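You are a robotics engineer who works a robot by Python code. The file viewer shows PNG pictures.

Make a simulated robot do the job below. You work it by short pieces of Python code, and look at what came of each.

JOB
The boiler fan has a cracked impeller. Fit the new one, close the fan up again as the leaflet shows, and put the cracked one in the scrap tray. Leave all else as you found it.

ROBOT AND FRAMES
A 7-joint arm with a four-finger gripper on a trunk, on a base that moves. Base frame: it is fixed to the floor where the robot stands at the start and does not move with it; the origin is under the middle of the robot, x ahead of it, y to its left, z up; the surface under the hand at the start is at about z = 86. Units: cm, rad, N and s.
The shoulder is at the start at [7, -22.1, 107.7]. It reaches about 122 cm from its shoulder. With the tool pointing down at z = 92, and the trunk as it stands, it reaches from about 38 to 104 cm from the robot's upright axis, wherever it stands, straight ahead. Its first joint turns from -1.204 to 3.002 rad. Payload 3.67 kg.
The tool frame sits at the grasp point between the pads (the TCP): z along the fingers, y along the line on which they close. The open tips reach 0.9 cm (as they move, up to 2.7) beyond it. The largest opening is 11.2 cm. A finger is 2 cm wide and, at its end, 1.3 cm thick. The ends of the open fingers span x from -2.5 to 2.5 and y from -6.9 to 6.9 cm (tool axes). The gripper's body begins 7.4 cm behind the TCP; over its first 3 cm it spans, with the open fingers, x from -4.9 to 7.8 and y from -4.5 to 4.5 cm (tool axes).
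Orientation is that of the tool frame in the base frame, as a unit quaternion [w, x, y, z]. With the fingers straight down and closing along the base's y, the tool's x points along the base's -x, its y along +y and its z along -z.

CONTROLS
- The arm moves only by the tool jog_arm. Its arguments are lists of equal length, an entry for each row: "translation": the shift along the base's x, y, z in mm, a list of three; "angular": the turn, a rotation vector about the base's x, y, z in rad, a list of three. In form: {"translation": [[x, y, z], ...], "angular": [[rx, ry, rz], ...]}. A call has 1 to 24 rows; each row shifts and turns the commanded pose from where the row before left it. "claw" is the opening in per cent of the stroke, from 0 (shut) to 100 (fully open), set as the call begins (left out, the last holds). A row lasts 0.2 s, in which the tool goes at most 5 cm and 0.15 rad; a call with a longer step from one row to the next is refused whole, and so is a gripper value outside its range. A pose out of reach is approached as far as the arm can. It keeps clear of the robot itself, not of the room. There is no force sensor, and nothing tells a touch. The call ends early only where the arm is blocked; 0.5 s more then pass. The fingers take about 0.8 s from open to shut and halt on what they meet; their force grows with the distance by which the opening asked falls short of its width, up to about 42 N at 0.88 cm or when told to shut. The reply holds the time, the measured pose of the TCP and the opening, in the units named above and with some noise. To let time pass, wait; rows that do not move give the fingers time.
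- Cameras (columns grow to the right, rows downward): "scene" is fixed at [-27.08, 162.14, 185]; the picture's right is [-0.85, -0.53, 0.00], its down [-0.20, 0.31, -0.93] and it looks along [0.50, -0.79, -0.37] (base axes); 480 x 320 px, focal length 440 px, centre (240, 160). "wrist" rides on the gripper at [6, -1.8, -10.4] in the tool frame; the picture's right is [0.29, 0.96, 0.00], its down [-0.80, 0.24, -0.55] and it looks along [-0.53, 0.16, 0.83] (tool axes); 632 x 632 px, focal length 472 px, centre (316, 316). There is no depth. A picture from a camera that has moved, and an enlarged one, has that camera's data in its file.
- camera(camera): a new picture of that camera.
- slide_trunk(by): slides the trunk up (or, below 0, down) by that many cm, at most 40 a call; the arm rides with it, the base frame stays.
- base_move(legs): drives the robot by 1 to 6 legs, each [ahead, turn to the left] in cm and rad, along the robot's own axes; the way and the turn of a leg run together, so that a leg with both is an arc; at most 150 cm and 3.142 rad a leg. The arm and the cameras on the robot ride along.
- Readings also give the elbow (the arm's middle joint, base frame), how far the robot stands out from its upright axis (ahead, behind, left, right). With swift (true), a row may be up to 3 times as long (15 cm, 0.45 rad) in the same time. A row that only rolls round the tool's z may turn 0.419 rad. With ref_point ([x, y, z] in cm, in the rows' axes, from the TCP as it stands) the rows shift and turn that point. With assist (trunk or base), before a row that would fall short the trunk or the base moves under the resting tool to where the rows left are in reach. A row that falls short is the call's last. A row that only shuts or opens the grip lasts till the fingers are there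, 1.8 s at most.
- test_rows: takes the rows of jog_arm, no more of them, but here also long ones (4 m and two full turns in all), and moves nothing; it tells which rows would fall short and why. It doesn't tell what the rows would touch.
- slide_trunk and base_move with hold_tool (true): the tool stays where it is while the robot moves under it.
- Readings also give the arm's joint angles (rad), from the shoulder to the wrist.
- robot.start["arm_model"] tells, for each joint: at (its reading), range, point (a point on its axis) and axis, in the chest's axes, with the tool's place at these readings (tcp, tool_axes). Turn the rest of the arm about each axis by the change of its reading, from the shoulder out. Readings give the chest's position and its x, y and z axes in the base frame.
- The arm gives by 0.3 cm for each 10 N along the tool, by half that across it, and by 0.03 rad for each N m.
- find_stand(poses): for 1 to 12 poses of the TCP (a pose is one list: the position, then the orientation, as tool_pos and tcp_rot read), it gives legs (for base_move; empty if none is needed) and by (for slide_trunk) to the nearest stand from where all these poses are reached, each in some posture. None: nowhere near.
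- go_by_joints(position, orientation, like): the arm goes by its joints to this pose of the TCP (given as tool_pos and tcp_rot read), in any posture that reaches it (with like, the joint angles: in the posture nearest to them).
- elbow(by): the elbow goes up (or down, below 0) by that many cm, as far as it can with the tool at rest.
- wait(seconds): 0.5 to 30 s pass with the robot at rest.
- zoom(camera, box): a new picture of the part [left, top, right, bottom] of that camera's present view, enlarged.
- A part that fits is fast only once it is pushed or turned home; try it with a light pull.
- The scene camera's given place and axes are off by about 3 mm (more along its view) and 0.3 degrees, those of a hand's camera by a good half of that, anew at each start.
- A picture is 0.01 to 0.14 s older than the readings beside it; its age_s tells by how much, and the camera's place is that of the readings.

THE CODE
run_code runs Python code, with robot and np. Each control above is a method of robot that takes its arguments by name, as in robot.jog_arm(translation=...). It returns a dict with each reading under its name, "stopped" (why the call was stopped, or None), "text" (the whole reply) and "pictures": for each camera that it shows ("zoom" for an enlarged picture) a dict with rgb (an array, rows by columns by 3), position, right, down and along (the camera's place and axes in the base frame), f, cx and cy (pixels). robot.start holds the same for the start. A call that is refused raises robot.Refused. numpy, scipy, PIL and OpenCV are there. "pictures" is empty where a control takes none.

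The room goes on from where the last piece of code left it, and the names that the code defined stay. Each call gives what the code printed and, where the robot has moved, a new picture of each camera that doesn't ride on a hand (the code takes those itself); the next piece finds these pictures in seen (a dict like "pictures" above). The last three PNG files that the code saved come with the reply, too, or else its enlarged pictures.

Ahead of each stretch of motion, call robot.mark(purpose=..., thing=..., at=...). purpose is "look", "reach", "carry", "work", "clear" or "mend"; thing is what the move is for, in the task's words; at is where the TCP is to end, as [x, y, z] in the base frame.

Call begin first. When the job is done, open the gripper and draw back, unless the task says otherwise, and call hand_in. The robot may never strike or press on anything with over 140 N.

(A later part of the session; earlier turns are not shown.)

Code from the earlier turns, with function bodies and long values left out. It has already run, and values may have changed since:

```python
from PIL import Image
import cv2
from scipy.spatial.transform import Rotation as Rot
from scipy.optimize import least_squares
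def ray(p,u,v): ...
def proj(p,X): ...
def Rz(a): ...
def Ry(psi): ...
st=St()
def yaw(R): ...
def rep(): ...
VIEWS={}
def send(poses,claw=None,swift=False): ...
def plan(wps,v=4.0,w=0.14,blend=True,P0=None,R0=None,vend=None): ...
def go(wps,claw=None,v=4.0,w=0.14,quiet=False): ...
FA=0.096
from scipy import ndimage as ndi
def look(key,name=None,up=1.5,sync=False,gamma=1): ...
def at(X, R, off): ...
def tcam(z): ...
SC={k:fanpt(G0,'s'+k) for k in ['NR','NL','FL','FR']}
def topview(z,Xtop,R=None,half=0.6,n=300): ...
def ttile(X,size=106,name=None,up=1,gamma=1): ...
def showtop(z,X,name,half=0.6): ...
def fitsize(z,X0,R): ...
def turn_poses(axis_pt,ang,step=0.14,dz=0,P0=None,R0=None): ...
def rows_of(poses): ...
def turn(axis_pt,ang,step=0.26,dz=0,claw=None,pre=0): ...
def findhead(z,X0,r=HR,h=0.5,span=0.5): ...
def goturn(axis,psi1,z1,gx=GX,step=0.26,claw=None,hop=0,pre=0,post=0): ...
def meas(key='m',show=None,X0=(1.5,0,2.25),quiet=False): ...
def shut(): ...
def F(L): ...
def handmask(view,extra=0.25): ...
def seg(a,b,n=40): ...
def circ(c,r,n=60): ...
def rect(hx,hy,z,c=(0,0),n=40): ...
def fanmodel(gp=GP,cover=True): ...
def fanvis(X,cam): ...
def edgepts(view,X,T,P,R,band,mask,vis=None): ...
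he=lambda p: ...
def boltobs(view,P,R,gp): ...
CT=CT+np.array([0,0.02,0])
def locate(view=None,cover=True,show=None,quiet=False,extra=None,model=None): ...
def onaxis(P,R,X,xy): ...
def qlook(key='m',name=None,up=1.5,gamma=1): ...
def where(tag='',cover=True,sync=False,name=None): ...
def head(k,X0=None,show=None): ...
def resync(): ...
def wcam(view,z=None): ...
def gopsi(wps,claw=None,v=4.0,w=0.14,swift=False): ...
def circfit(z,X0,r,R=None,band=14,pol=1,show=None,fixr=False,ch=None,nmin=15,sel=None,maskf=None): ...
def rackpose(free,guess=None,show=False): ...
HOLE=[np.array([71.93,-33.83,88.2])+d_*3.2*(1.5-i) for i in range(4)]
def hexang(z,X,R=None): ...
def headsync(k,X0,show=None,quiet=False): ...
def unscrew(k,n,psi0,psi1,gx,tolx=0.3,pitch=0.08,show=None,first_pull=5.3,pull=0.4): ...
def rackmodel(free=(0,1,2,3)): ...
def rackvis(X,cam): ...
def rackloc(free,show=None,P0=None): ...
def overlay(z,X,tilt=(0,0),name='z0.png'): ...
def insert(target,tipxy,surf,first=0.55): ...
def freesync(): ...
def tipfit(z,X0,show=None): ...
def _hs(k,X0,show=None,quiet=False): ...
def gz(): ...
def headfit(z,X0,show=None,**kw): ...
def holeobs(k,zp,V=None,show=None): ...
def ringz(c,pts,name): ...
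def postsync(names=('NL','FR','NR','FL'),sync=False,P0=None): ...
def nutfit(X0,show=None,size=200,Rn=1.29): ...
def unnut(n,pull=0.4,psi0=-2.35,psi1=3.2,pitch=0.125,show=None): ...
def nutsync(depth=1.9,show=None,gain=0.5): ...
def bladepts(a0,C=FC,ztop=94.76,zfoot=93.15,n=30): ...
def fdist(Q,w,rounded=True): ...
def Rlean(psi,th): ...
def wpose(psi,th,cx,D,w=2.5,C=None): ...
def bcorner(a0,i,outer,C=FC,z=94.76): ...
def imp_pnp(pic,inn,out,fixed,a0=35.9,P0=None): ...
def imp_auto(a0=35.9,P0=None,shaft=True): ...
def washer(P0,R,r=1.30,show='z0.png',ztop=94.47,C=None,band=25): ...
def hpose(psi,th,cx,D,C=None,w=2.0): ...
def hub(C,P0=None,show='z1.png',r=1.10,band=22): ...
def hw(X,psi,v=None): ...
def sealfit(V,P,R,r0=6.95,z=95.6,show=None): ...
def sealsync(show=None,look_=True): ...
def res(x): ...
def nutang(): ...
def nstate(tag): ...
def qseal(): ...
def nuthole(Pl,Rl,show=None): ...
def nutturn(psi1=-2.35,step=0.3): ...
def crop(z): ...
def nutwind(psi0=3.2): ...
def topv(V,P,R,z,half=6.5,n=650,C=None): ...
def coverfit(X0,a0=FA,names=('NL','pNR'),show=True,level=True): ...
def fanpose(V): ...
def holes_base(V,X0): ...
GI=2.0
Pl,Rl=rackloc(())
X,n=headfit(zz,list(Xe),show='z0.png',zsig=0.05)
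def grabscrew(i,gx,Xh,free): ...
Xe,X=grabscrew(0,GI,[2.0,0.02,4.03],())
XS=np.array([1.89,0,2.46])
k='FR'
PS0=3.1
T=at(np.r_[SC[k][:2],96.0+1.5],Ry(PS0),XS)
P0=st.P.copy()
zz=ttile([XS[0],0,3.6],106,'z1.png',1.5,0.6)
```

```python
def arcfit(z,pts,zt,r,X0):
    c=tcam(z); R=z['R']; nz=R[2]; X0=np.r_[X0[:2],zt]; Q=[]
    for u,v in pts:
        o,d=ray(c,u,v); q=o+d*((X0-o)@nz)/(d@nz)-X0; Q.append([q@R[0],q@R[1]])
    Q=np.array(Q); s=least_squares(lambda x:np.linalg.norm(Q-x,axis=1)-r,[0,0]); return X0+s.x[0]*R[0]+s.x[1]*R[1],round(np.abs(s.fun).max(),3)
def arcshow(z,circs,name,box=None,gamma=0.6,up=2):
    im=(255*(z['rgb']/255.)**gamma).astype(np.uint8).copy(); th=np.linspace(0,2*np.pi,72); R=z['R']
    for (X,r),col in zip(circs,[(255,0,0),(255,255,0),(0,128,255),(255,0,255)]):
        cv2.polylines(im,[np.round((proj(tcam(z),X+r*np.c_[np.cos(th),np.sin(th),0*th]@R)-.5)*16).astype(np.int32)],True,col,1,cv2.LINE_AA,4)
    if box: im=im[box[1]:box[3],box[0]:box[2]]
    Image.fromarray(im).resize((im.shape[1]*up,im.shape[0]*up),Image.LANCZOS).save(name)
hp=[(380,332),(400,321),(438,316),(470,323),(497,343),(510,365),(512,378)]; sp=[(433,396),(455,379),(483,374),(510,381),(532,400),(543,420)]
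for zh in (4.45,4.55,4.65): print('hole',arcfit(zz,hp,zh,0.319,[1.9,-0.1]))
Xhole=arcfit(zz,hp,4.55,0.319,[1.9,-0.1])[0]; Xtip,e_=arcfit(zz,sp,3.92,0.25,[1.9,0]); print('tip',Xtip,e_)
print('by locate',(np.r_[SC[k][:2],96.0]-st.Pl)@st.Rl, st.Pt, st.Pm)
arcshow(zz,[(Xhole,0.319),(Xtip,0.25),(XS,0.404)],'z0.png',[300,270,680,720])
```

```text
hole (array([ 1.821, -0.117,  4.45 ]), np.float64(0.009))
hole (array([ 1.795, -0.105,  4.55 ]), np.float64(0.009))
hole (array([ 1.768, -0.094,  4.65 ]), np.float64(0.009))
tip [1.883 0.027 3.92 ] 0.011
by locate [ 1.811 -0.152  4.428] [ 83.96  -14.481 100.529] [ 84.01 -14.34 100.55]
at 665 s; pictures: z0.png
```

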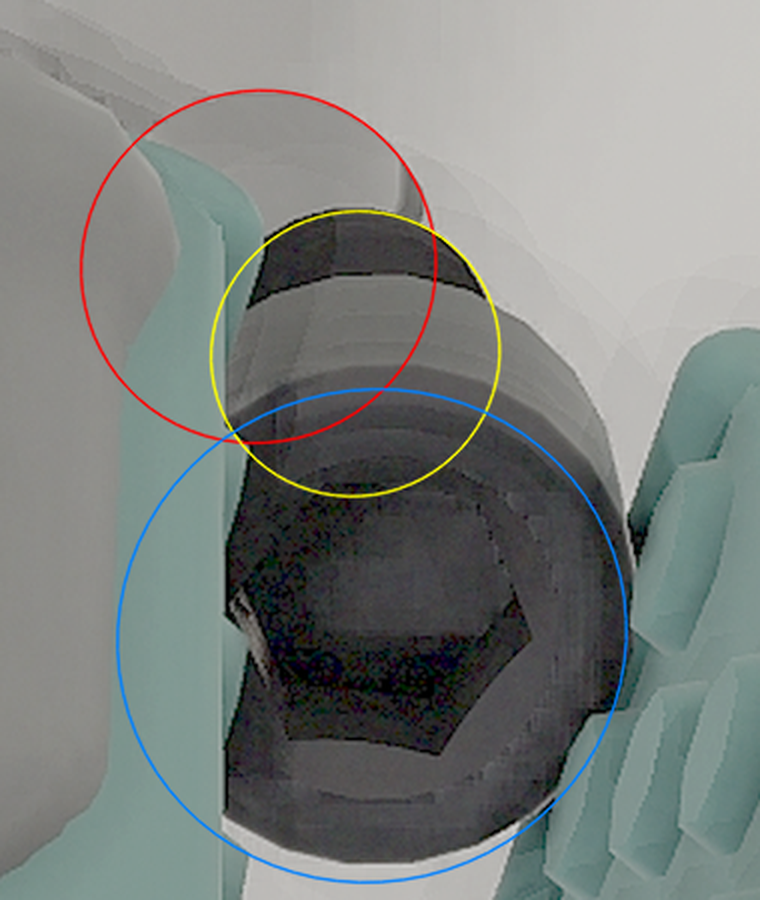

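```python
def autoarc(z,X0,r,pol,band=12,sel=None,nmin=8):
    return circfit(z,X0,r,pol=pol,band=band,fixr=True,nmin=nmin,sel=sel)
e=st.Rt@(np.r_[Xhole[:2]-Xtip[:2],0]); e[2]=0; P0=st.P.copy()
go([(P0+0.85*e+[0,0,-0.38],None,0.25)])
where('hover'); print('by locate',(np.r_[SC[k][:2],96.0]-st.Pl)@st.Rl)
zz=ttile([XS[0],0,3.6],70,'z1.png',1.5,0.6)
```

```text
t 666.0 P [ 83.99 -14.32 100.28] err [-0.111 -0.014  0.1  ] rot err [-0.002  0.002 -0.002] open 0.81 q [ 2.201  0.723  1.086  1.969 -1.157 -1.372 -2.016] stopped None
hover    true [ 84.171 -14.386 100.396] off [ 0.07  -0.08   0.216] [-2.  3. -2.] read off [-0.111 -0.014  0.1  ] open 0.81 chest z 107.9
by locate [1.904 0.022 4.39 ]
at 666 s; pictures: scene, z1.png
```

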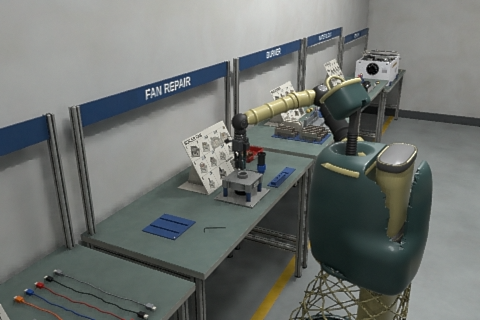

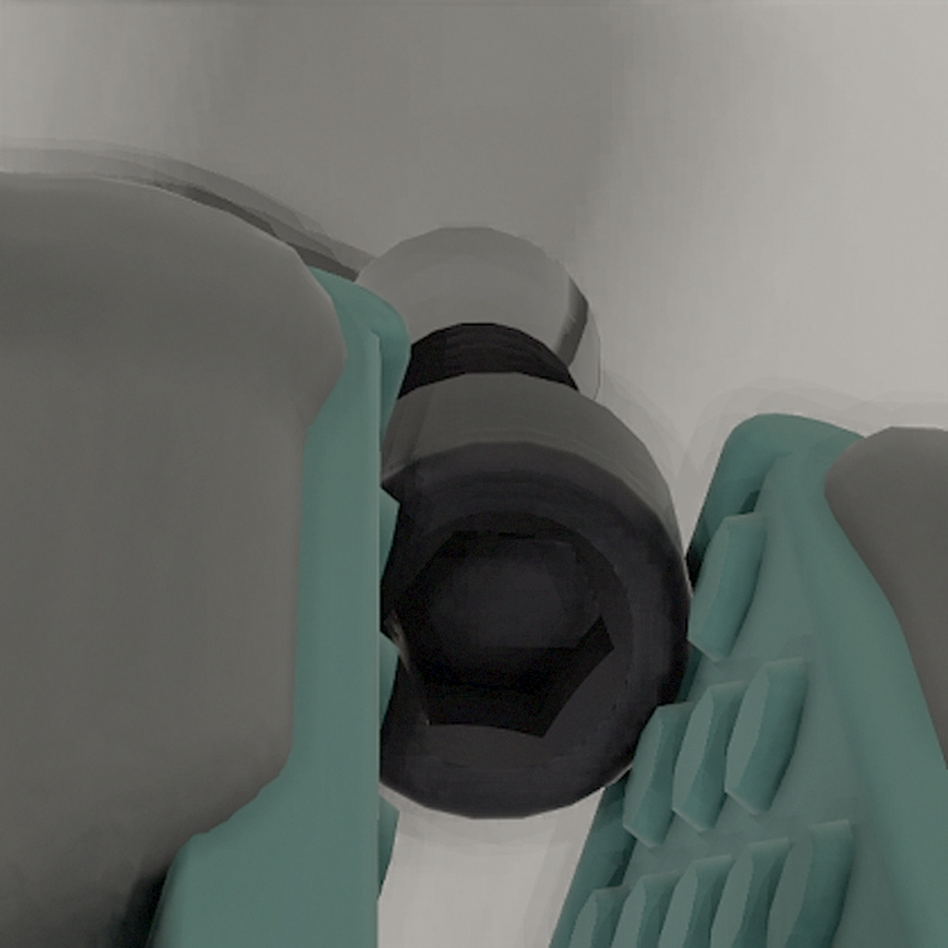

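```python
hp=[(360,274),(392,247),(430,231),(470,227),(515,236),(555,260),(586,300),(600,345),(599,392)]; sp=[(411,346),(440,329),(480,323),(520,331),(552,352),(578,388)]
Xhole,e1=arcfit(zz,hp,4.25,0.319,[1.9,0]); Xtip,e2=arcfit(zz,sp,3.92,0.25,[1.9,0]); print(Xhole,e1,Xtip,e2)
```

```text
[ 1.93  -0.017  4.25 ] 0.005 [1.886 0.017 3.92 ] 0.002
at 666 s; pictures: none, as the robot has not moved
```

```python
e=st.Rt@(np.r_[Xhole[:2]-Xtip[:2],0]); e[2]=0; P0=st.P.copy()
go([(P0+0.5*e+[0,0,-0.2],None,0.25),(P0+0.5*e+[0,0,-0.98],None,0.25)])
where('in'); print('by locate',(np.r_[SC[k][:2],96.0]-st.Pl)@st.Rl,st.Pt,st.r['chest axes'])
zz=ttile([XS[0],0,3.6],70,'z1.png',1.5,0.6)
```

```text
t 667.3 P [ 84.04 -14.33  99.42] err [-0.084 -0.04   0.22 ] rot err [-0.002  0.002 -0.002] open 0.81 q [ 2.192  0.721  1.077  1.972 -1.168 -1.358 -2.012] stopped None
in       true [ 84.118 -14.454  99.154] off [-0.007 -0.164 -0.046] [-1. -1. -1.] read off [-0.084 -0.04   0.22 ] open 0.81 chest z 107.91
by locate [ 1.94  -0.04   3.156] [ 83.989 -14.306  99.3  ] [[1.0, -0.0069, -0.0001], [0.0069, 1.0, 0.0004], [0.0001, -0.0004, 1.0]]
at 667 s; pictures: scene, z1.png
```

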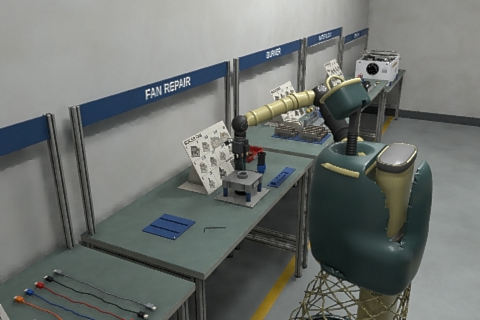

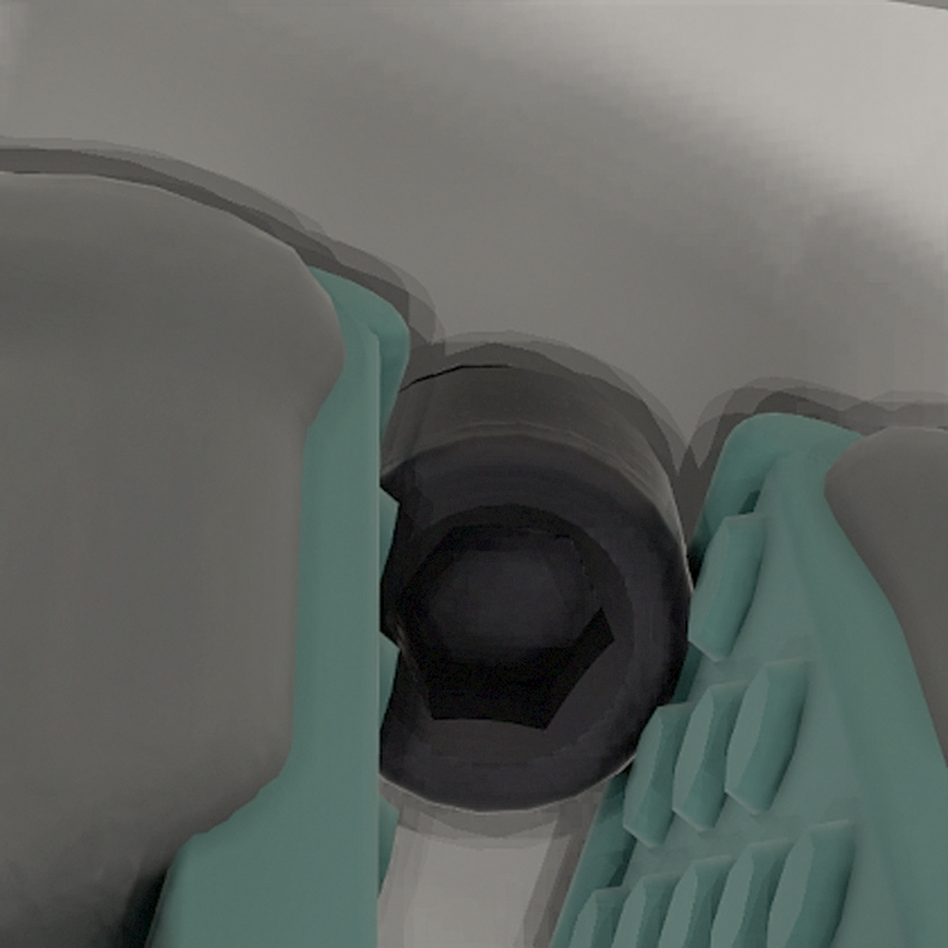

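```python
robot.mark(purpose='work',thing='socket screw',at=[84.3,-14.5,98.9])
def hexnow(X):
    z=ttile(list(X)); st.zt=z; return hexang(z,np.array(X))
XS=np.array([1.90,0.01,2.46]); h0=hexnow(XS); print('hex in grip',h0,'tool',round(np.degrees(yaw(st.Rt)),1))
AX=st.P+st.R@np.array([1.91,0,0]); st.htop=96.86; st.turned=0; st.wind=0.1; st.nstroke=1
r=goturn(AX,-2.4,st.P[2]-0.07,gx=1.91,step=0.26); st.turned+=5.5; st.htop-=0.07
where('end'); h1=hexnow(XS); print('hex in grip',h1,'expected',round((h0[0]-315.1)%60,1),st.Pt)
zz=ttile([XS[0],0,3.6],70,'z1.png',1,0.6)
```

```text
hex in grip (np.float64(46.7), np.float64(0.17)) tool 177.5
end      true [ 84.573 -15.744  99.28 ] off [-0.051 -0.084  0.15 ] [ -6.  -2. -10.] read off [-0.104 -0.07   0.19 ] open 0.72 chest z 107.87
hex in grip (np.float64(54.7), np.float64(0.48)) expected 31.6 [ 84.695 -15.77   99.197]
at 672 s; pictures: scene, z1.png
```

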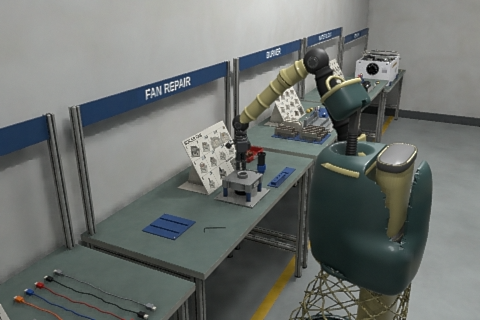

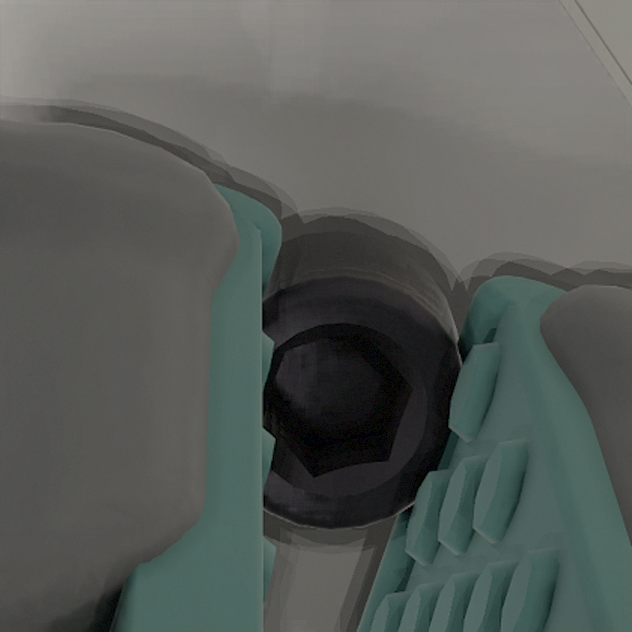

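```python
GS=1.7
goturn(SC[k],3.1,gz(),gx=GS,step=0.3,claw=16,pre=2)
st.wind=0
ok=headsync(k,[GS,0,gz()-st.htop],'z0.png'); print(ok,st.X,st.Pt,st.Pm)
```

```text
head [ 1.745 -0.113  2.286] 75 off cmd [-0.053 -0.11   0.163] off read [ 0.108 -0.049 -0.137] t 677.4 
   hex 43.4 0.66
True [ 1.745 -0.113  2.286] [ 84.298 -14.479  99.093] [ 84.2  -14.49  99.21]
at 677 s; pictures: scene, z0.png
```

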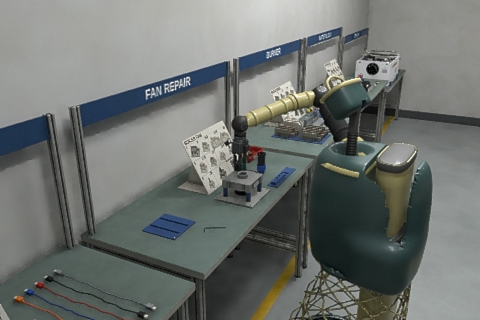

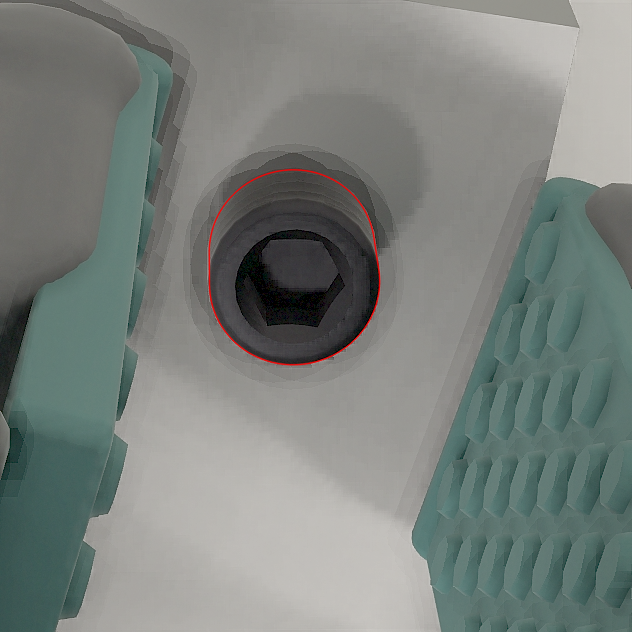

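```python
SG={'NR':(-1,-1),'NL':(-1,1),'FL':(1,1),'FR':(1,-1)}
def headheight(k):
    """height of the head's top over the cover, from its parallax against the cover's corner"""
    R=st.Rt; X=st.X; sg=np.array(SG[k]); cn=Rz(FA)@np.r_[1.2*sg,0]; h=st.htop-96.0
    Xc=X+(cn-[0,0,h])@R; z=ttile(Xc*0.7+X*0.3,130); c=tcam(z); g=ndi.gaussian_filter(z['rgb'].astype(float),(1,1,0)); off=[]
    for ax in (0,1):
        nrm=Rz(FA)[:,ax]*sg[ax]; tan=-Rz(FA)[:,1-ax]*sg[1-ax]; E=[]
        for s in np.linspace(0.08,1.0,24):
            rr=np.arange(-0.16,0.161,0.002); p=proj(c,Xc+(tan*s+rr[:,None]*nrm)@R)
            if (p<2).any() or (p>629).any(): continue
            v=np.stack([ndi.map_coordinates(g[...,j],[p[:,1]-.5,p[:,0]-.5],order=1) for j in range(3)],1); dv=np.linalg.norm(np.gradient(v,axis=0),axis=1); dv=ndi.gaussian_filter1d(dv,1)
            E.append(dv*np.exp(-0.5*(rr/0.12)**2))
        if len(E)<6: return None
        m=np.median(E,axis=0); off.append(rr[np.argmax(m)])
    Xc=Xc+(Rz(FA)@np.r_[np.array(off)*sg,0])@R; Xb=Xc-cn@R   # foot of the screw on the cover
    o=R@(CT-Xb); d=R@(X-CT); s=-(o[:2]@d[:2])/(d[:2]@d[:2]); q=o+s*d
    return round(q[2],3),np.round(q[:2],3)
def screwin(k,n,psi0,psi1,gx,tolx=0.3,pitch=0.08,show=None,step=0.26):
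    AX=SC[k]; tiles=[]
    for i in range(n):
        X=st.X
        if abs(X[1])>0.25 or abs(X[0]-gx)>tolx or st.P[2]>gz()+0.2:
            go([(np.r_[at(AX,Ry(st.psi),[gx,0,0])[:2],gz()],Ry(st.psi),0.6)],quiet=True); print('   (adjusted)')
            if not headsync(k,[gx,0,gz()-st.htop],show,True): return 'lost'
        gxx=st.X[0] if abs(st.X[0]-gx)<0.4 else gx
        z0=st.P[2]; h0=st.hex[0]; shut(); o0=st.open
        if st.open<0.6: print('no grip',st.open); return 'miss'
        a0=st.psi; d=pitch*(a0-psi1)/2/np.pi
        r=goturn(AX,psi1,z0-(d if z0-d>98.85 else 0),gx=gxx,step=step); st.nstroke+=1; st.turned+=a0-psi1; o1=st.open; fz=st.r['chest axes'][0][2]
        if r['stopped']: return 'stopped'
        st.htop=max(96.5,st.htop-d)
        goturn(AX,psi0,gz(),gx=gx,step=0.3,claw=16,pre=2)
        if not headsync(k,[gx,0,gz()-st.htop],show,True): return 'lost'
        slip=(st.hex[0]-(h0-np.degrees(a0-psi1))+15)%60-15
        print('stroke',st.nstroke,'turns',round(st.turned/2/np.pi,2),'open',o0,o1,'X',st.X,'hex',st.hex,'slip',round(slip,1),'h',headheight(k),'model',round(st.htop-96,2),'lean',fz,'t',st.t)
        st.slip=slip
    return 'more'
print(headheight(k))
print(screwin(k,2,3.1,-2.4,GS,show='z0.png'))
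```

```text
(np.float64(0.767), array([ 0.002, -0.006]))
stroke 2 turns 1.75 open 0.78 0.72 X [ 1.685 -0.042  2.232] hex (np.float64(43.4), np.float64(0.65)) slip 15.1 h (np.float64(0.71), array([ 0.003, -0.009])) model 0.72 lean -0.0004 t 688.4
stroke 3 turns 2.63 open 0.78 0.78 X [1.731 0.097 2.302] hex (np.float64(30.5), np.float64(0.66)) slip 2.2 h (np.float64(0.569), array([ 0.027, -0.07 ])) model 0.65 lean -0.0001 t 699.4
more
at 699 s; pictures: scene, z0.png
```

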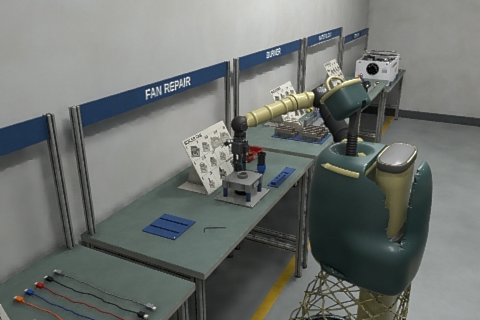

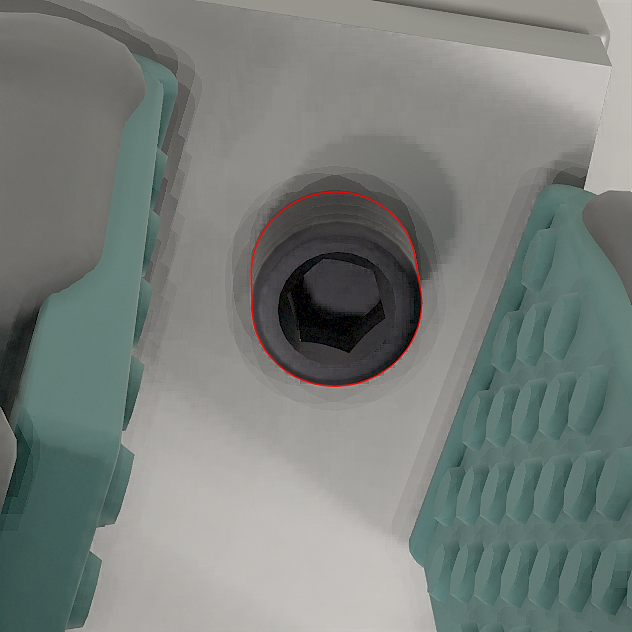

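```python
print(screwin(k,1,3.1,-2.4,GS,show='z0.png'))
print(screwin(k,1,3.1,-2.4,GS,show='z1.png'))
```

```text
stroke 4 turns 3.5 open 0.82 0.8 X [1.742 0.005 2.392] hex (np.float64(30.8), np.float64(0.67)) slip 15.4 h (np.float64(0.517), array([ 0.029, -0.072])) model 0.58 lean -0.0003 t 710.1
more
stroke 5 turns 4.38 open 0.85 0.77 X [1.604 0.029 2.421] hex (np.float64(51.4), np.float64(0.67)) slip 35.7 h (np.float64(0.759), array([ 0.014, -0.039])) model 0.51 lean 0.0 t 721.1
more
at 721 s; pictures: scene, z0.png, z1.png
```

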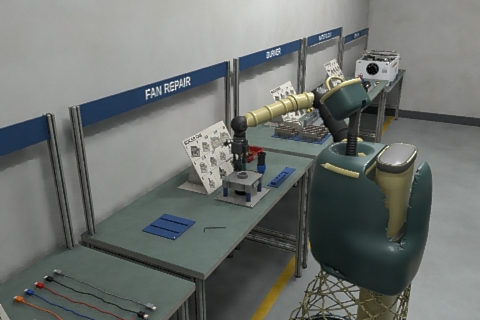

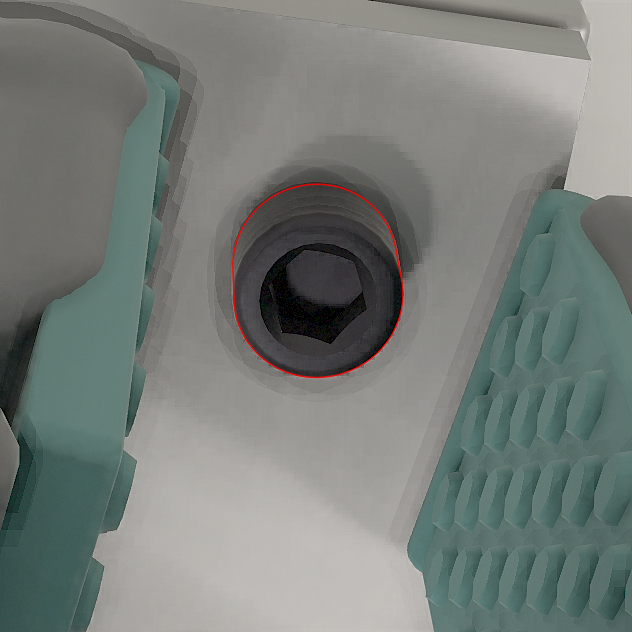

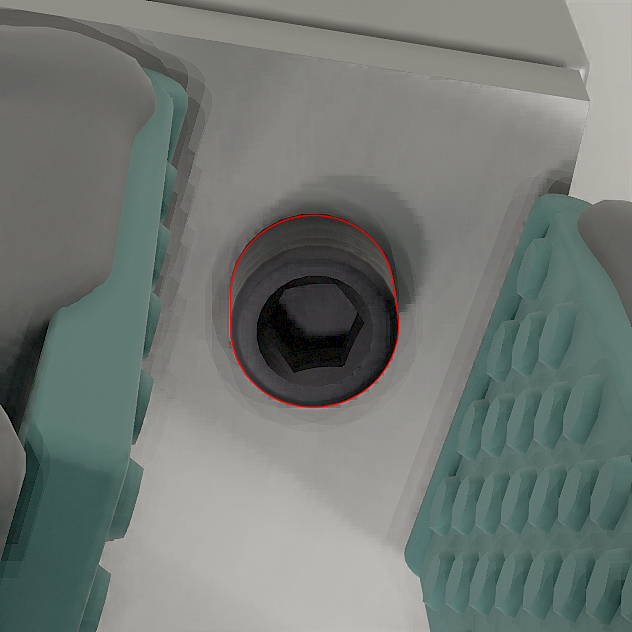

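```python
def gtile(X,size=44):
    qlook(); z=ttile([X[0],0,X[2]],size); im=z['rgb'].astype(float); return (255*np.clip(im/110.,0,1)**0.55).astype(np.uint8),z
def gturn(k,dpsi,step=0.2):
    r=goturn(SC[k],st.psi-dpsi,st.P[2],gx=st.gx,step=step); st.turned+=dpsi; return r
st.gx=st.X[0]; shut(); a,za=gtile(st.X); o0=st.open
gturn(k,0.7); b,zb=gtile(st.X); print(o0,st.open,np.round(Rot.from_matrix(st.Rt@st.R.T).as_rotvec()*1000))
Image.fromarray(np.hstack([a,b])).save('z0.png')
```

```text
0.75 0.81 [ 7.  2. -6.]
at 723 s; pictures: scene, z0.png
```

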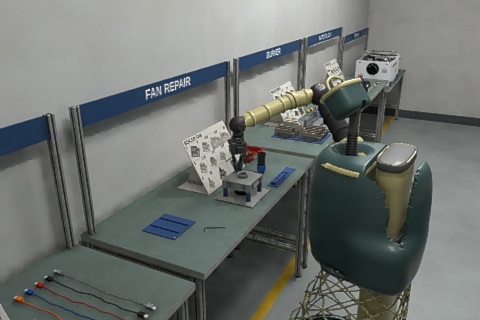

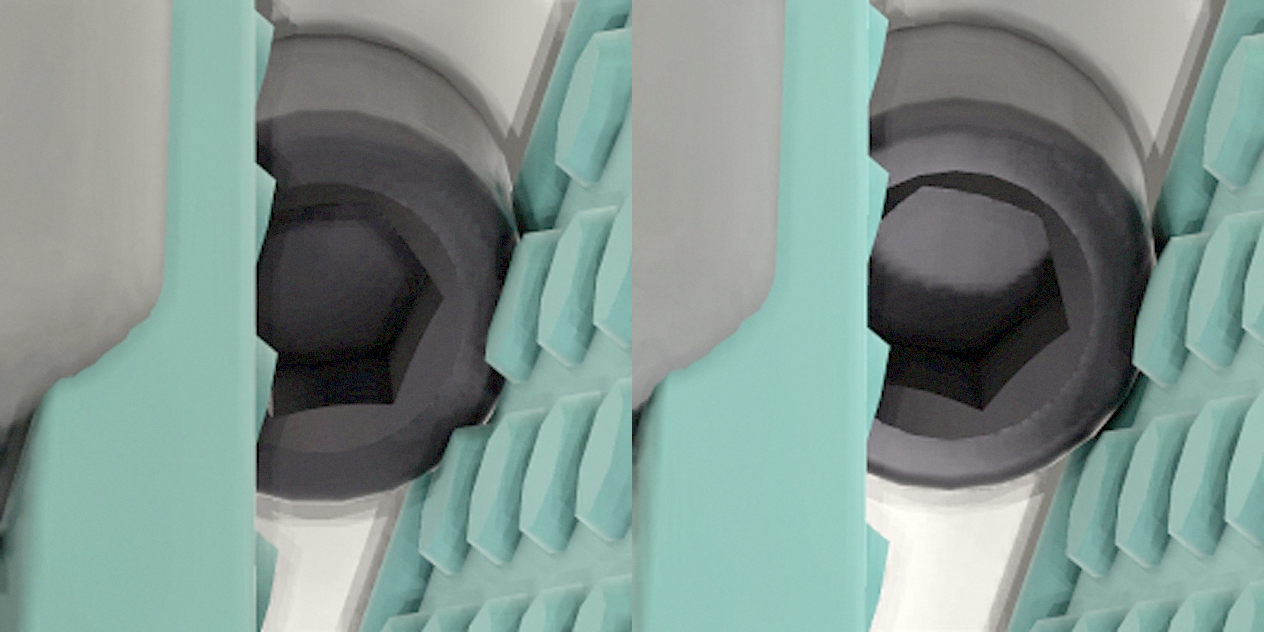

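```python
def torack(i,gx,free,via,psi=FA,w=0.22):
    P0=st.P.copy(); T=at(HOLE[i]+[0,0,0.5],Ry(psi),[gx,0,2.43]); p0=st.psi
    robot.mark(purpose='clear',thing='socket screw',at=list(np.round(P0+[0,0,3],1)))
    send([(st.P,st.R)]*2+plan([(P0+[0,0,2.6],st.R,1.3)]),16)
    qlook('after%d'%i); st.P=0.5*(st.P+0.5*(st.Pm+st.Pt))
    robot.mark(purpose='reach',thing='socket screw',at=list(np.round(T,1)))
    wps=[(np.array(v[:3],float),p0+(psi-p0)*v[3],3.5) for v in via]+[(T+[0.3,1.5,8.0],psi+(p0-psi)*0.1,3.5),(T+[0,0,4.0],psi,2.5),(T+[0,0,1.6],psi,1.5)]
    gopsi(wps,w=w); rep()
    qlook('k%d'%i); Pl,Rl=rackloc(free)
    Xe=(HOLE[i]+[0,0,0.5]-Pl)@Rl; zz=ttile(Xe); X,n=headfit(zz,list(Xe),show='z0.png',zsig=0.05); print(Xe,X,n)
    Xh=CT+(X-CT)*(Xe[2]+0.03-CT[2])/(X[2]-CT[2]); return Xh,n
def pick(i,gx,free,Xh):
    Xe,X=grabscrew(i,gx,Xh,free); Xh=CT+(X-CT)*(Xe[2]+0.01-CT[2])/(X[2]-CT[2]); print('head',Xh)
    if abs(Xh[1])<0.22 and abs(Xh[0]-gx)<0.25 and Xh[2]<2.56:
        shut(); print('opening',st.open); qlook(); ttile([gx,0,2.7],90,'z1.png',1,0.5); return np.array([Xh[0],0,Xh[2]])
Xh,n=torack(1,GI,(0,),[(79.,-22.,101.8,0.45)])
if n>50 and abs(Xh[1])<0.4 and abs(Xh[0]-GI)<0.5: XS=pick(1,GI,(0,),Xh); print(XS)
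```

```text
t 728.4 P [ 73.81 -32.08  92.79] err [ 0.043 -0.034  0.06 ] rot err [ 0.002 -0.006 -0.004] open 1.8 q [ 2.587  1.002  0.525  2.239 -1.248 -1.199  0.808] stopped None
loc [ 73.782 -32.09   92.747] sd [0.008 0.011 0.008] vs read [-0.049 -0.027  0.107] [-0.1  0.2 -0.1] n 162 inl 124
[2.034 0.03  4.035] [2.028 0.015 4.073] 74
loc [ 73.585 -32.069  91.173] sd [0.006 0.009 0.007] vs read [ 0.08  -0.073  0.051] [ 0.   0.1 -0.5] n 150 inl 119
open [ 1.823 -0.006  2.468] [ 1.821 -0.022  2.487] 53 read [ 73.66 -31.88  91.14]
head [ 1.824 -0.023  2.478]
opening 0.78
[1.824 0.    2.478]
at 730 s; pictures: scene, z0.png, z1.png
```

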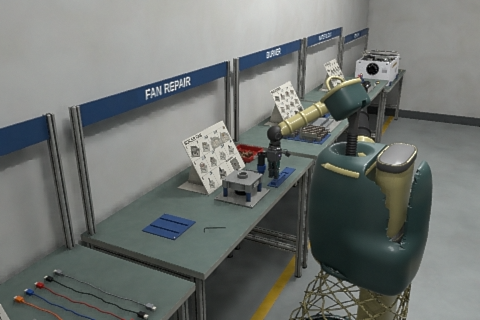

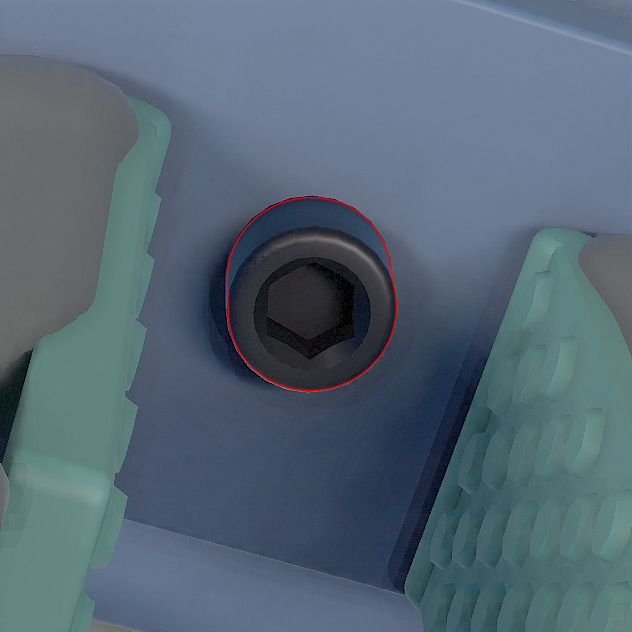

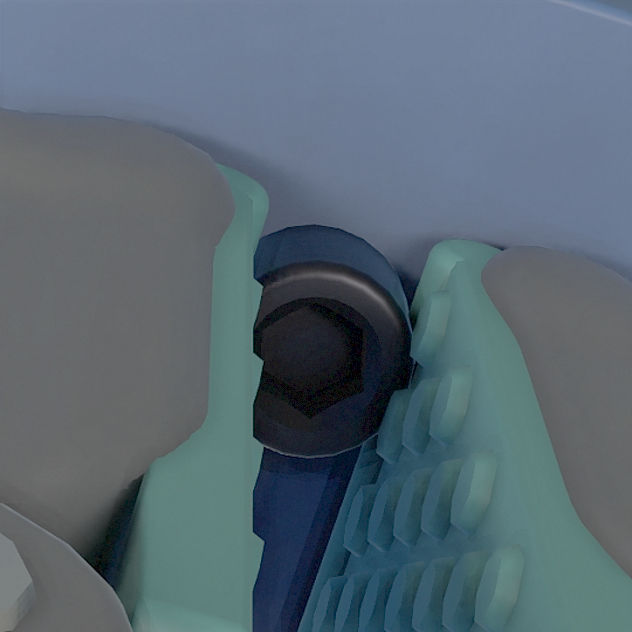

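```python
def tohole(k,XS,ps0,via,w=0.22,hov=0.5):
    T=at(np.r_[SC[k][:2],96.0+1.5],Ry(ps0),XS); P0=st.P.copy(); p0=st.psi
    robot.mark(purpose='carry',thing='socket screw',at=list(np.round(T-[0,0,0.64],1)))
    wps=[(P0+[0,0,1.8],p0,0.8)]+[(np.array(v[:3],float),p0+(ps0-p0)*v[3],3.0) for v in via]+[(T+[0,0,1.4],ps0,1.5),(T+[0,0,hov],ps0,0.6)]
    gopsi(wps,w=w); rep()
    where('hover',name='w.png'); print('hole by locate',(np.r_[SC[k][:2],96.0]-st.Pl)@st.Rl,'z read',st.Pm[2],st.Pt[2])
    return ttile([XS[0],0,3.6],70,'z1.png',1.5,0.6)
k='NL'
zz=tohole(k,XS,3.1,[(73.0,-29.5,98.5,0.18),(71.2,-19.,102.0,0.5),(70.3,-4.5,102.0,0.95)])
```

```text
t 734.2 P [ 70.19  -2.78 100.46] err [-0.068  0.144 -0.018] rot err [-0.002  0.008 -0.002] open 0.78 q [ 2.227  0.588  1.208  2.204 -1.1   -1.299 -1.655] stopped None
hover    true [70.151 -2.807 99.935] off [-0.108  0.117 -0.543] [-4. 10. -3.] read off [-0.068  0.144 -0.018] open 0.78 chest z 107.52
hole by locate [1.975 0.089 3.916] z read 100.46 100.33679342011125
at 734 s; pictures: scene, w.png, z1.png
```

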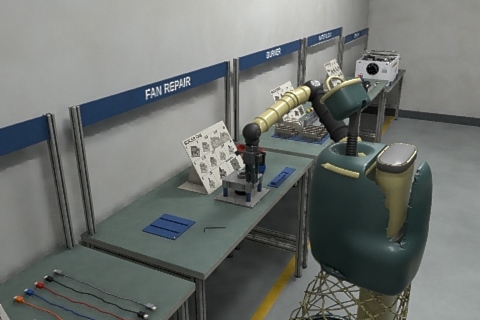

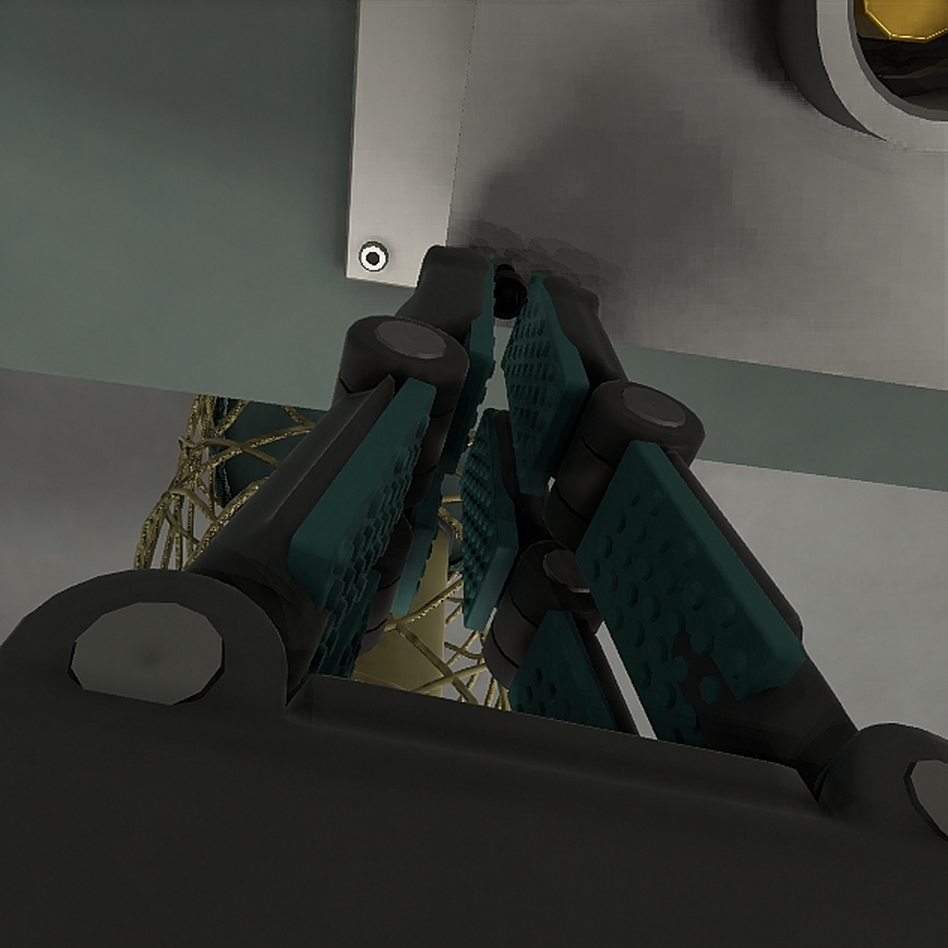

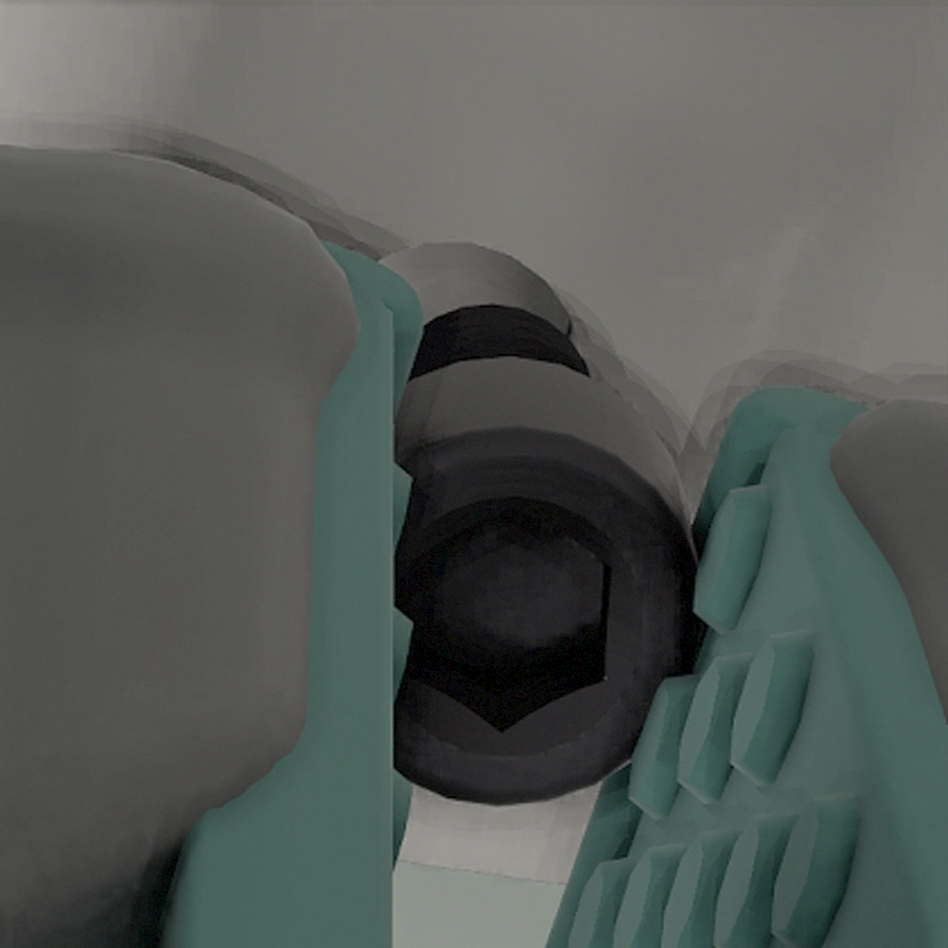

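```python
hp=[(382,260),(415,246),(450,242),(485,248),(520,265),(548,290),(568,320)]; sp=[(424,324),(452,311),(490,305),(530,313),(562,337),(587,372)]
Xhole,e1=arcfit(zz,hp,4.42,0.319,[1.9,0]); Xtip,e2=arcfit(zz,sp,XS[2]+1.46,0.25,[1.9,0]); print(Xhole,e1,Xtip,e2)
arcshow(zz,[(Xhole,0.319),(Xtip,0.25),(XS,0.404)],'z0.png',[280,200,740,850],up=1)
```

```text
[ 1.769 -0.031  4.421] 0.002 [1.86  0.023 3.938] 0.003
at 734 s; pictures: z0.png
```

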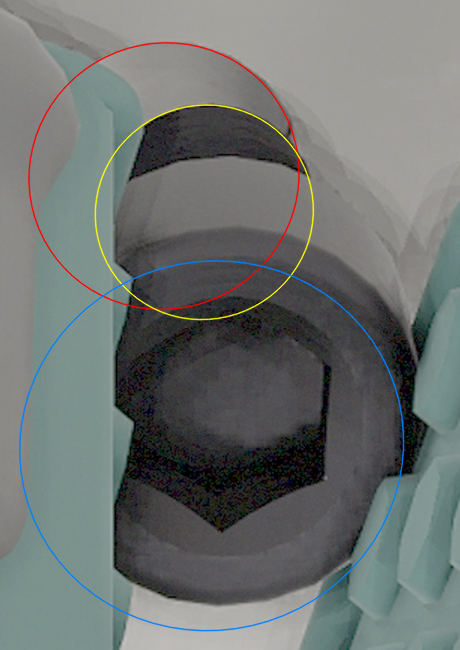

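```python
e=st.Rt@(np.r_[Xhole[:2]-Xtip[:2],0]); e[2]=0; P0=st.P.copy()
go([(P0+0.7*e+[0,0,-0.28],None,0.25)])
where('hover'); print('by locate',(np.r_[SC[k][:2],96.0]-st.Pl)@st.Rl,st.Pt)
zz=ttile([XS[0],0,3.6],70,'z1.png',1.5,0.6)
```

```text
t 734.9 P [ 70.19  -2.78 100.07] err [-0.007  0.104 -0.128] rot err [-0.002  0.01  -0.004] open 0.78 q [ 2.225  0.588  1.204  2.208 -1.103 -1.293 -1.651] stopped None
hover    true [70.035 -2.893 99.669] off [-0.162 -0.009 -0.529] [-1.  9. -4.] read off [-0.007  0.104 -0.128] open 0.78 chest z 107.52
by locate [2.081 0.007 3.651] [ 70.124  -2.843 100.075]
at 735 s; pictures: scene, z1.png
```

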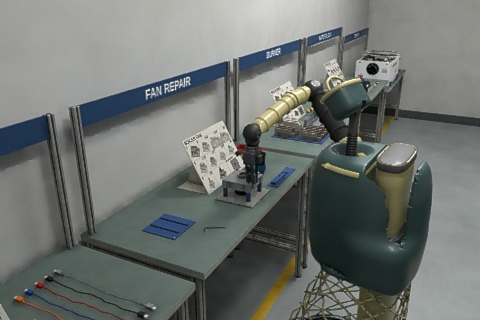

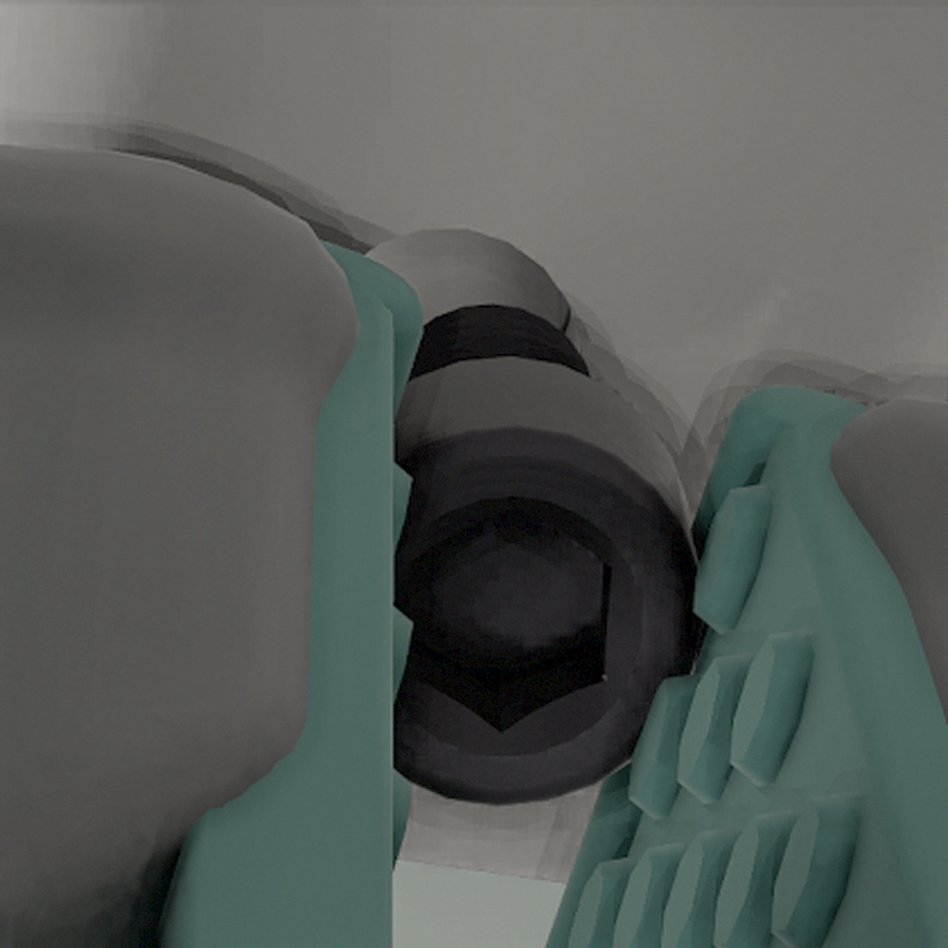

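```python
hp=[(367,253),(400,236),(445,229),(485,235),(520,252),(550,279),(569,308)]
Xhole,e1=arcfit(zz,hp,4.13,0.319,[1.9,0]); print(Xhole,e1,Xtip, Xhole-Xtip)
```

```text
[ 1.878 -0.079  4.13 ] 0.001 [1.86  0.023 3.938] [ 0.018 -0.101  0.192]
at 735 s; pictures: none, as the robot has not moved
```

```python
e=st.Rt@(np.r_[Xhole[:2]-Xtip[:2],0]); e[2]=0; P0=st.P.copy()
send([(P0+0.9*e,st.R),(P0+0.9*e+[0,0,-0.06],st.R),(P0+0.9*e+[0,0,-0.2],st.R),(P0+0.9*e+[0,0,-0.36],st.R)]); rep()
where('hover'); print('by locate',(np.r_[SC[k][:2],96.0]-st.Pl)@st.Rl,st.Pt)
zz=ttile([XS[0],0,3.6],70,'z1.png',1.5,0.6)
```

```text
t 736.0 P [70.05 -2.69 99.82] err [-0.167  0.103 -0.018] rot err [-0.002  0.01  -0.004] open 0.78 q [ 2.222  0.585  1.199  2.21  -1.108 -1.286 -1.648] stopped None
hover    true [70.018 -2.684 99.29 ] off [-0.199  0.109 -0.548] [-2.  9. -4.] read off [-0.167  0.103 -0.018] open 0.78 chest z 107.52
by locate [2.103 0.213 3.273] [69.975 -2.684 99.706]
at 736 s; pictures: scene, z1.png
```

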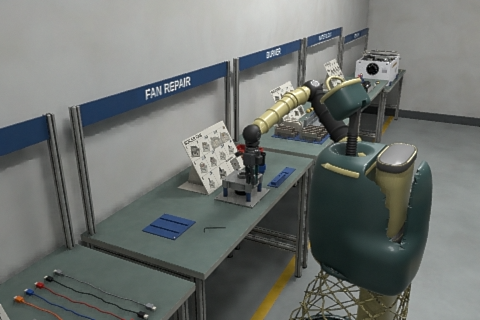

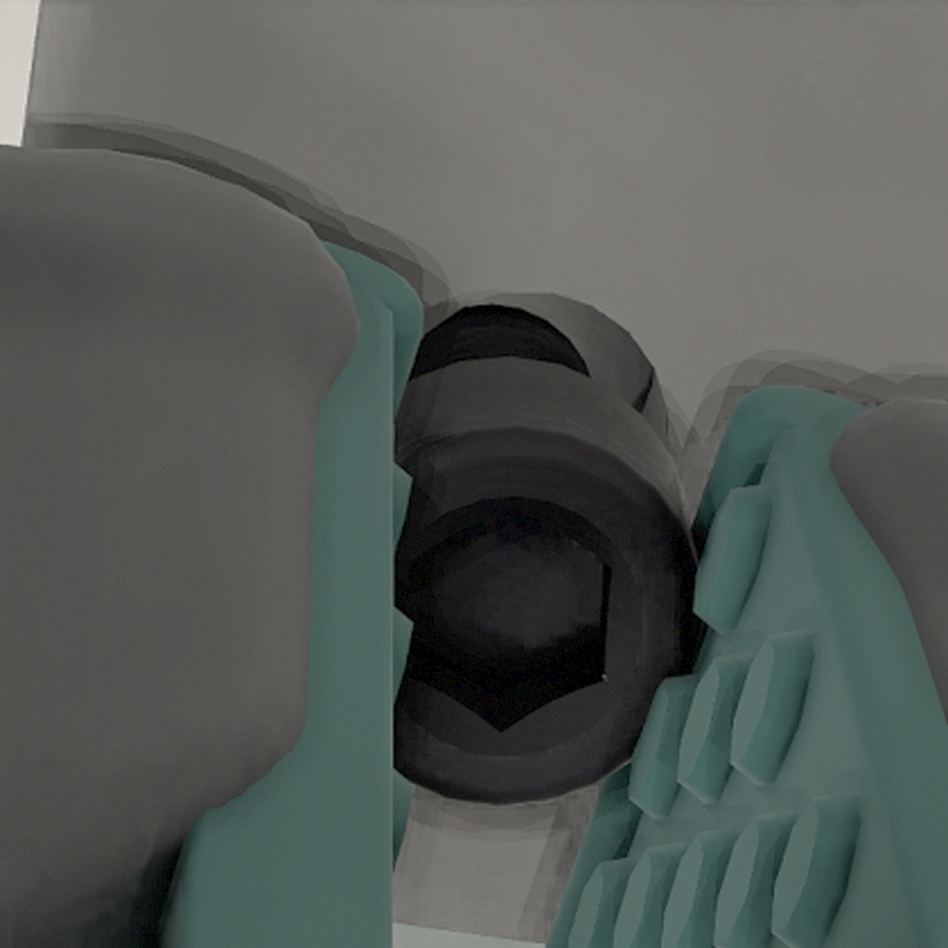

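```python
hp=[(470,297),(500,292),(545,294),(590,307),(628,334),(655,372)]
Xhole,e1=arcfit(zz,hp,3.77,0.319,[1.9,0]); print(Xhole,e1, Xhole-Xtip)
e=st.Rt@(np.r_[Xhole[:2]-Xtip[:2],0]); e[2]=0; P0=st.P.copy()
go([(P0+0.6*e+[0,0,-0.12],None,0.2),(P0+0.6*e+[0,0,-0.54],None,0.25)])
where('in'); print('by locate',(np.r_[SC[k][:2],96.0]-st.Pl)@st.Rl,st.Pt,st.r['chest axes'])
zz=ttile([XS[0],0,3.6],70,'z1.png',1,0.6)
```

```text
[1.9   0.094 3.77 ] 0.008 [ 0.039  0.071 -0.168]
t 737.2 P [70.03 -2.76 99.63] err [-0.208  0.077  0.332] rot err [-0.002  0.002 -0.006] open 0.01 q [ 2.213  0.586  1.204  2.215 -1.122 -1.288 -1.639] stopped None
in       true [70.203 -2.858 99.699] off [-0.036 -0.021  0.401] [-1.  5. -3.] read off [-0.208  0.077  0.332] open 0.01 chest z 107.71
by locate [1.9   0.052 3.69 ] [70.067 -2.814 99.655] [[1.0, -0.007, 0.0004], [0.007, 1.0, 0.0004], [-0.0004, -0.0003, 1.0]]
at 737 s; pictures: scene, z1.png
```

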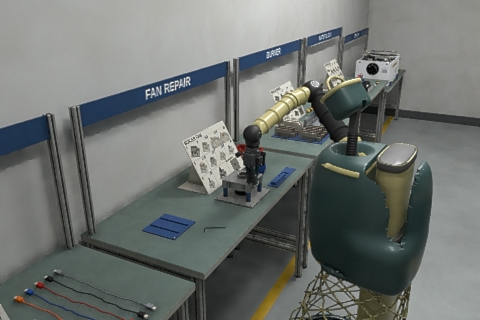

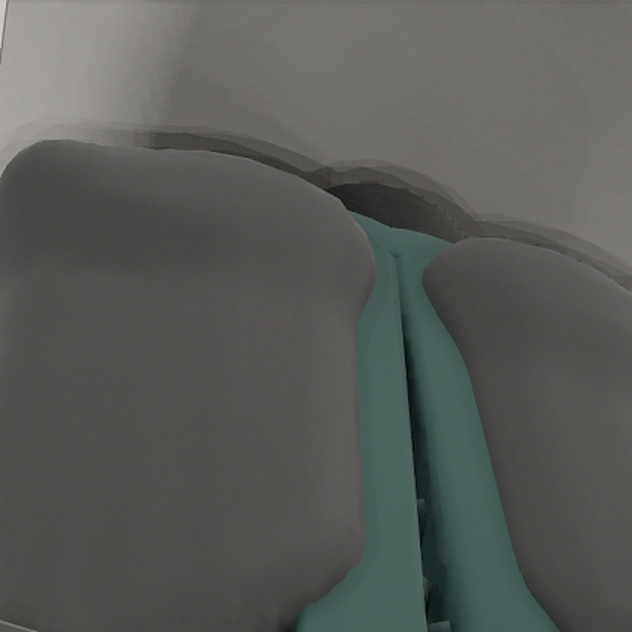

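```python
robot.mark(purpose='mend',thing='socket screw',at=[70.25,-2.9,99.9])
P0=st.P.copy()
send([(P0+[0,0,0.3],st.R),(P0+[0,0,0.6],st.R)]); send([(st.P,st.R)],16); rep()
qlook(name='w.png'); zz=ttile([XS[0],0,3.1],106,'z1.png',1,0.6); print(headfit(zz,[1.9,0.05,3.05],show='z0.png',zsig=0.3),st.Pt)
```

```text
t 738.6 P [70.14 -2.72 99.88] err [-0.098  0.117 -0.018] rot err [ 0.     0.006 -0.004] open 1.8 q [ 2.217  0.588  1.206  2.211 -1.114 -1.292 -1.644] stopped None
(array([1.907, 0.075, 3.01 ]), 75) [70.172 -2.725 99.732]
at 739 s; pictures: scene, w.png, z1.png, z0.png
```

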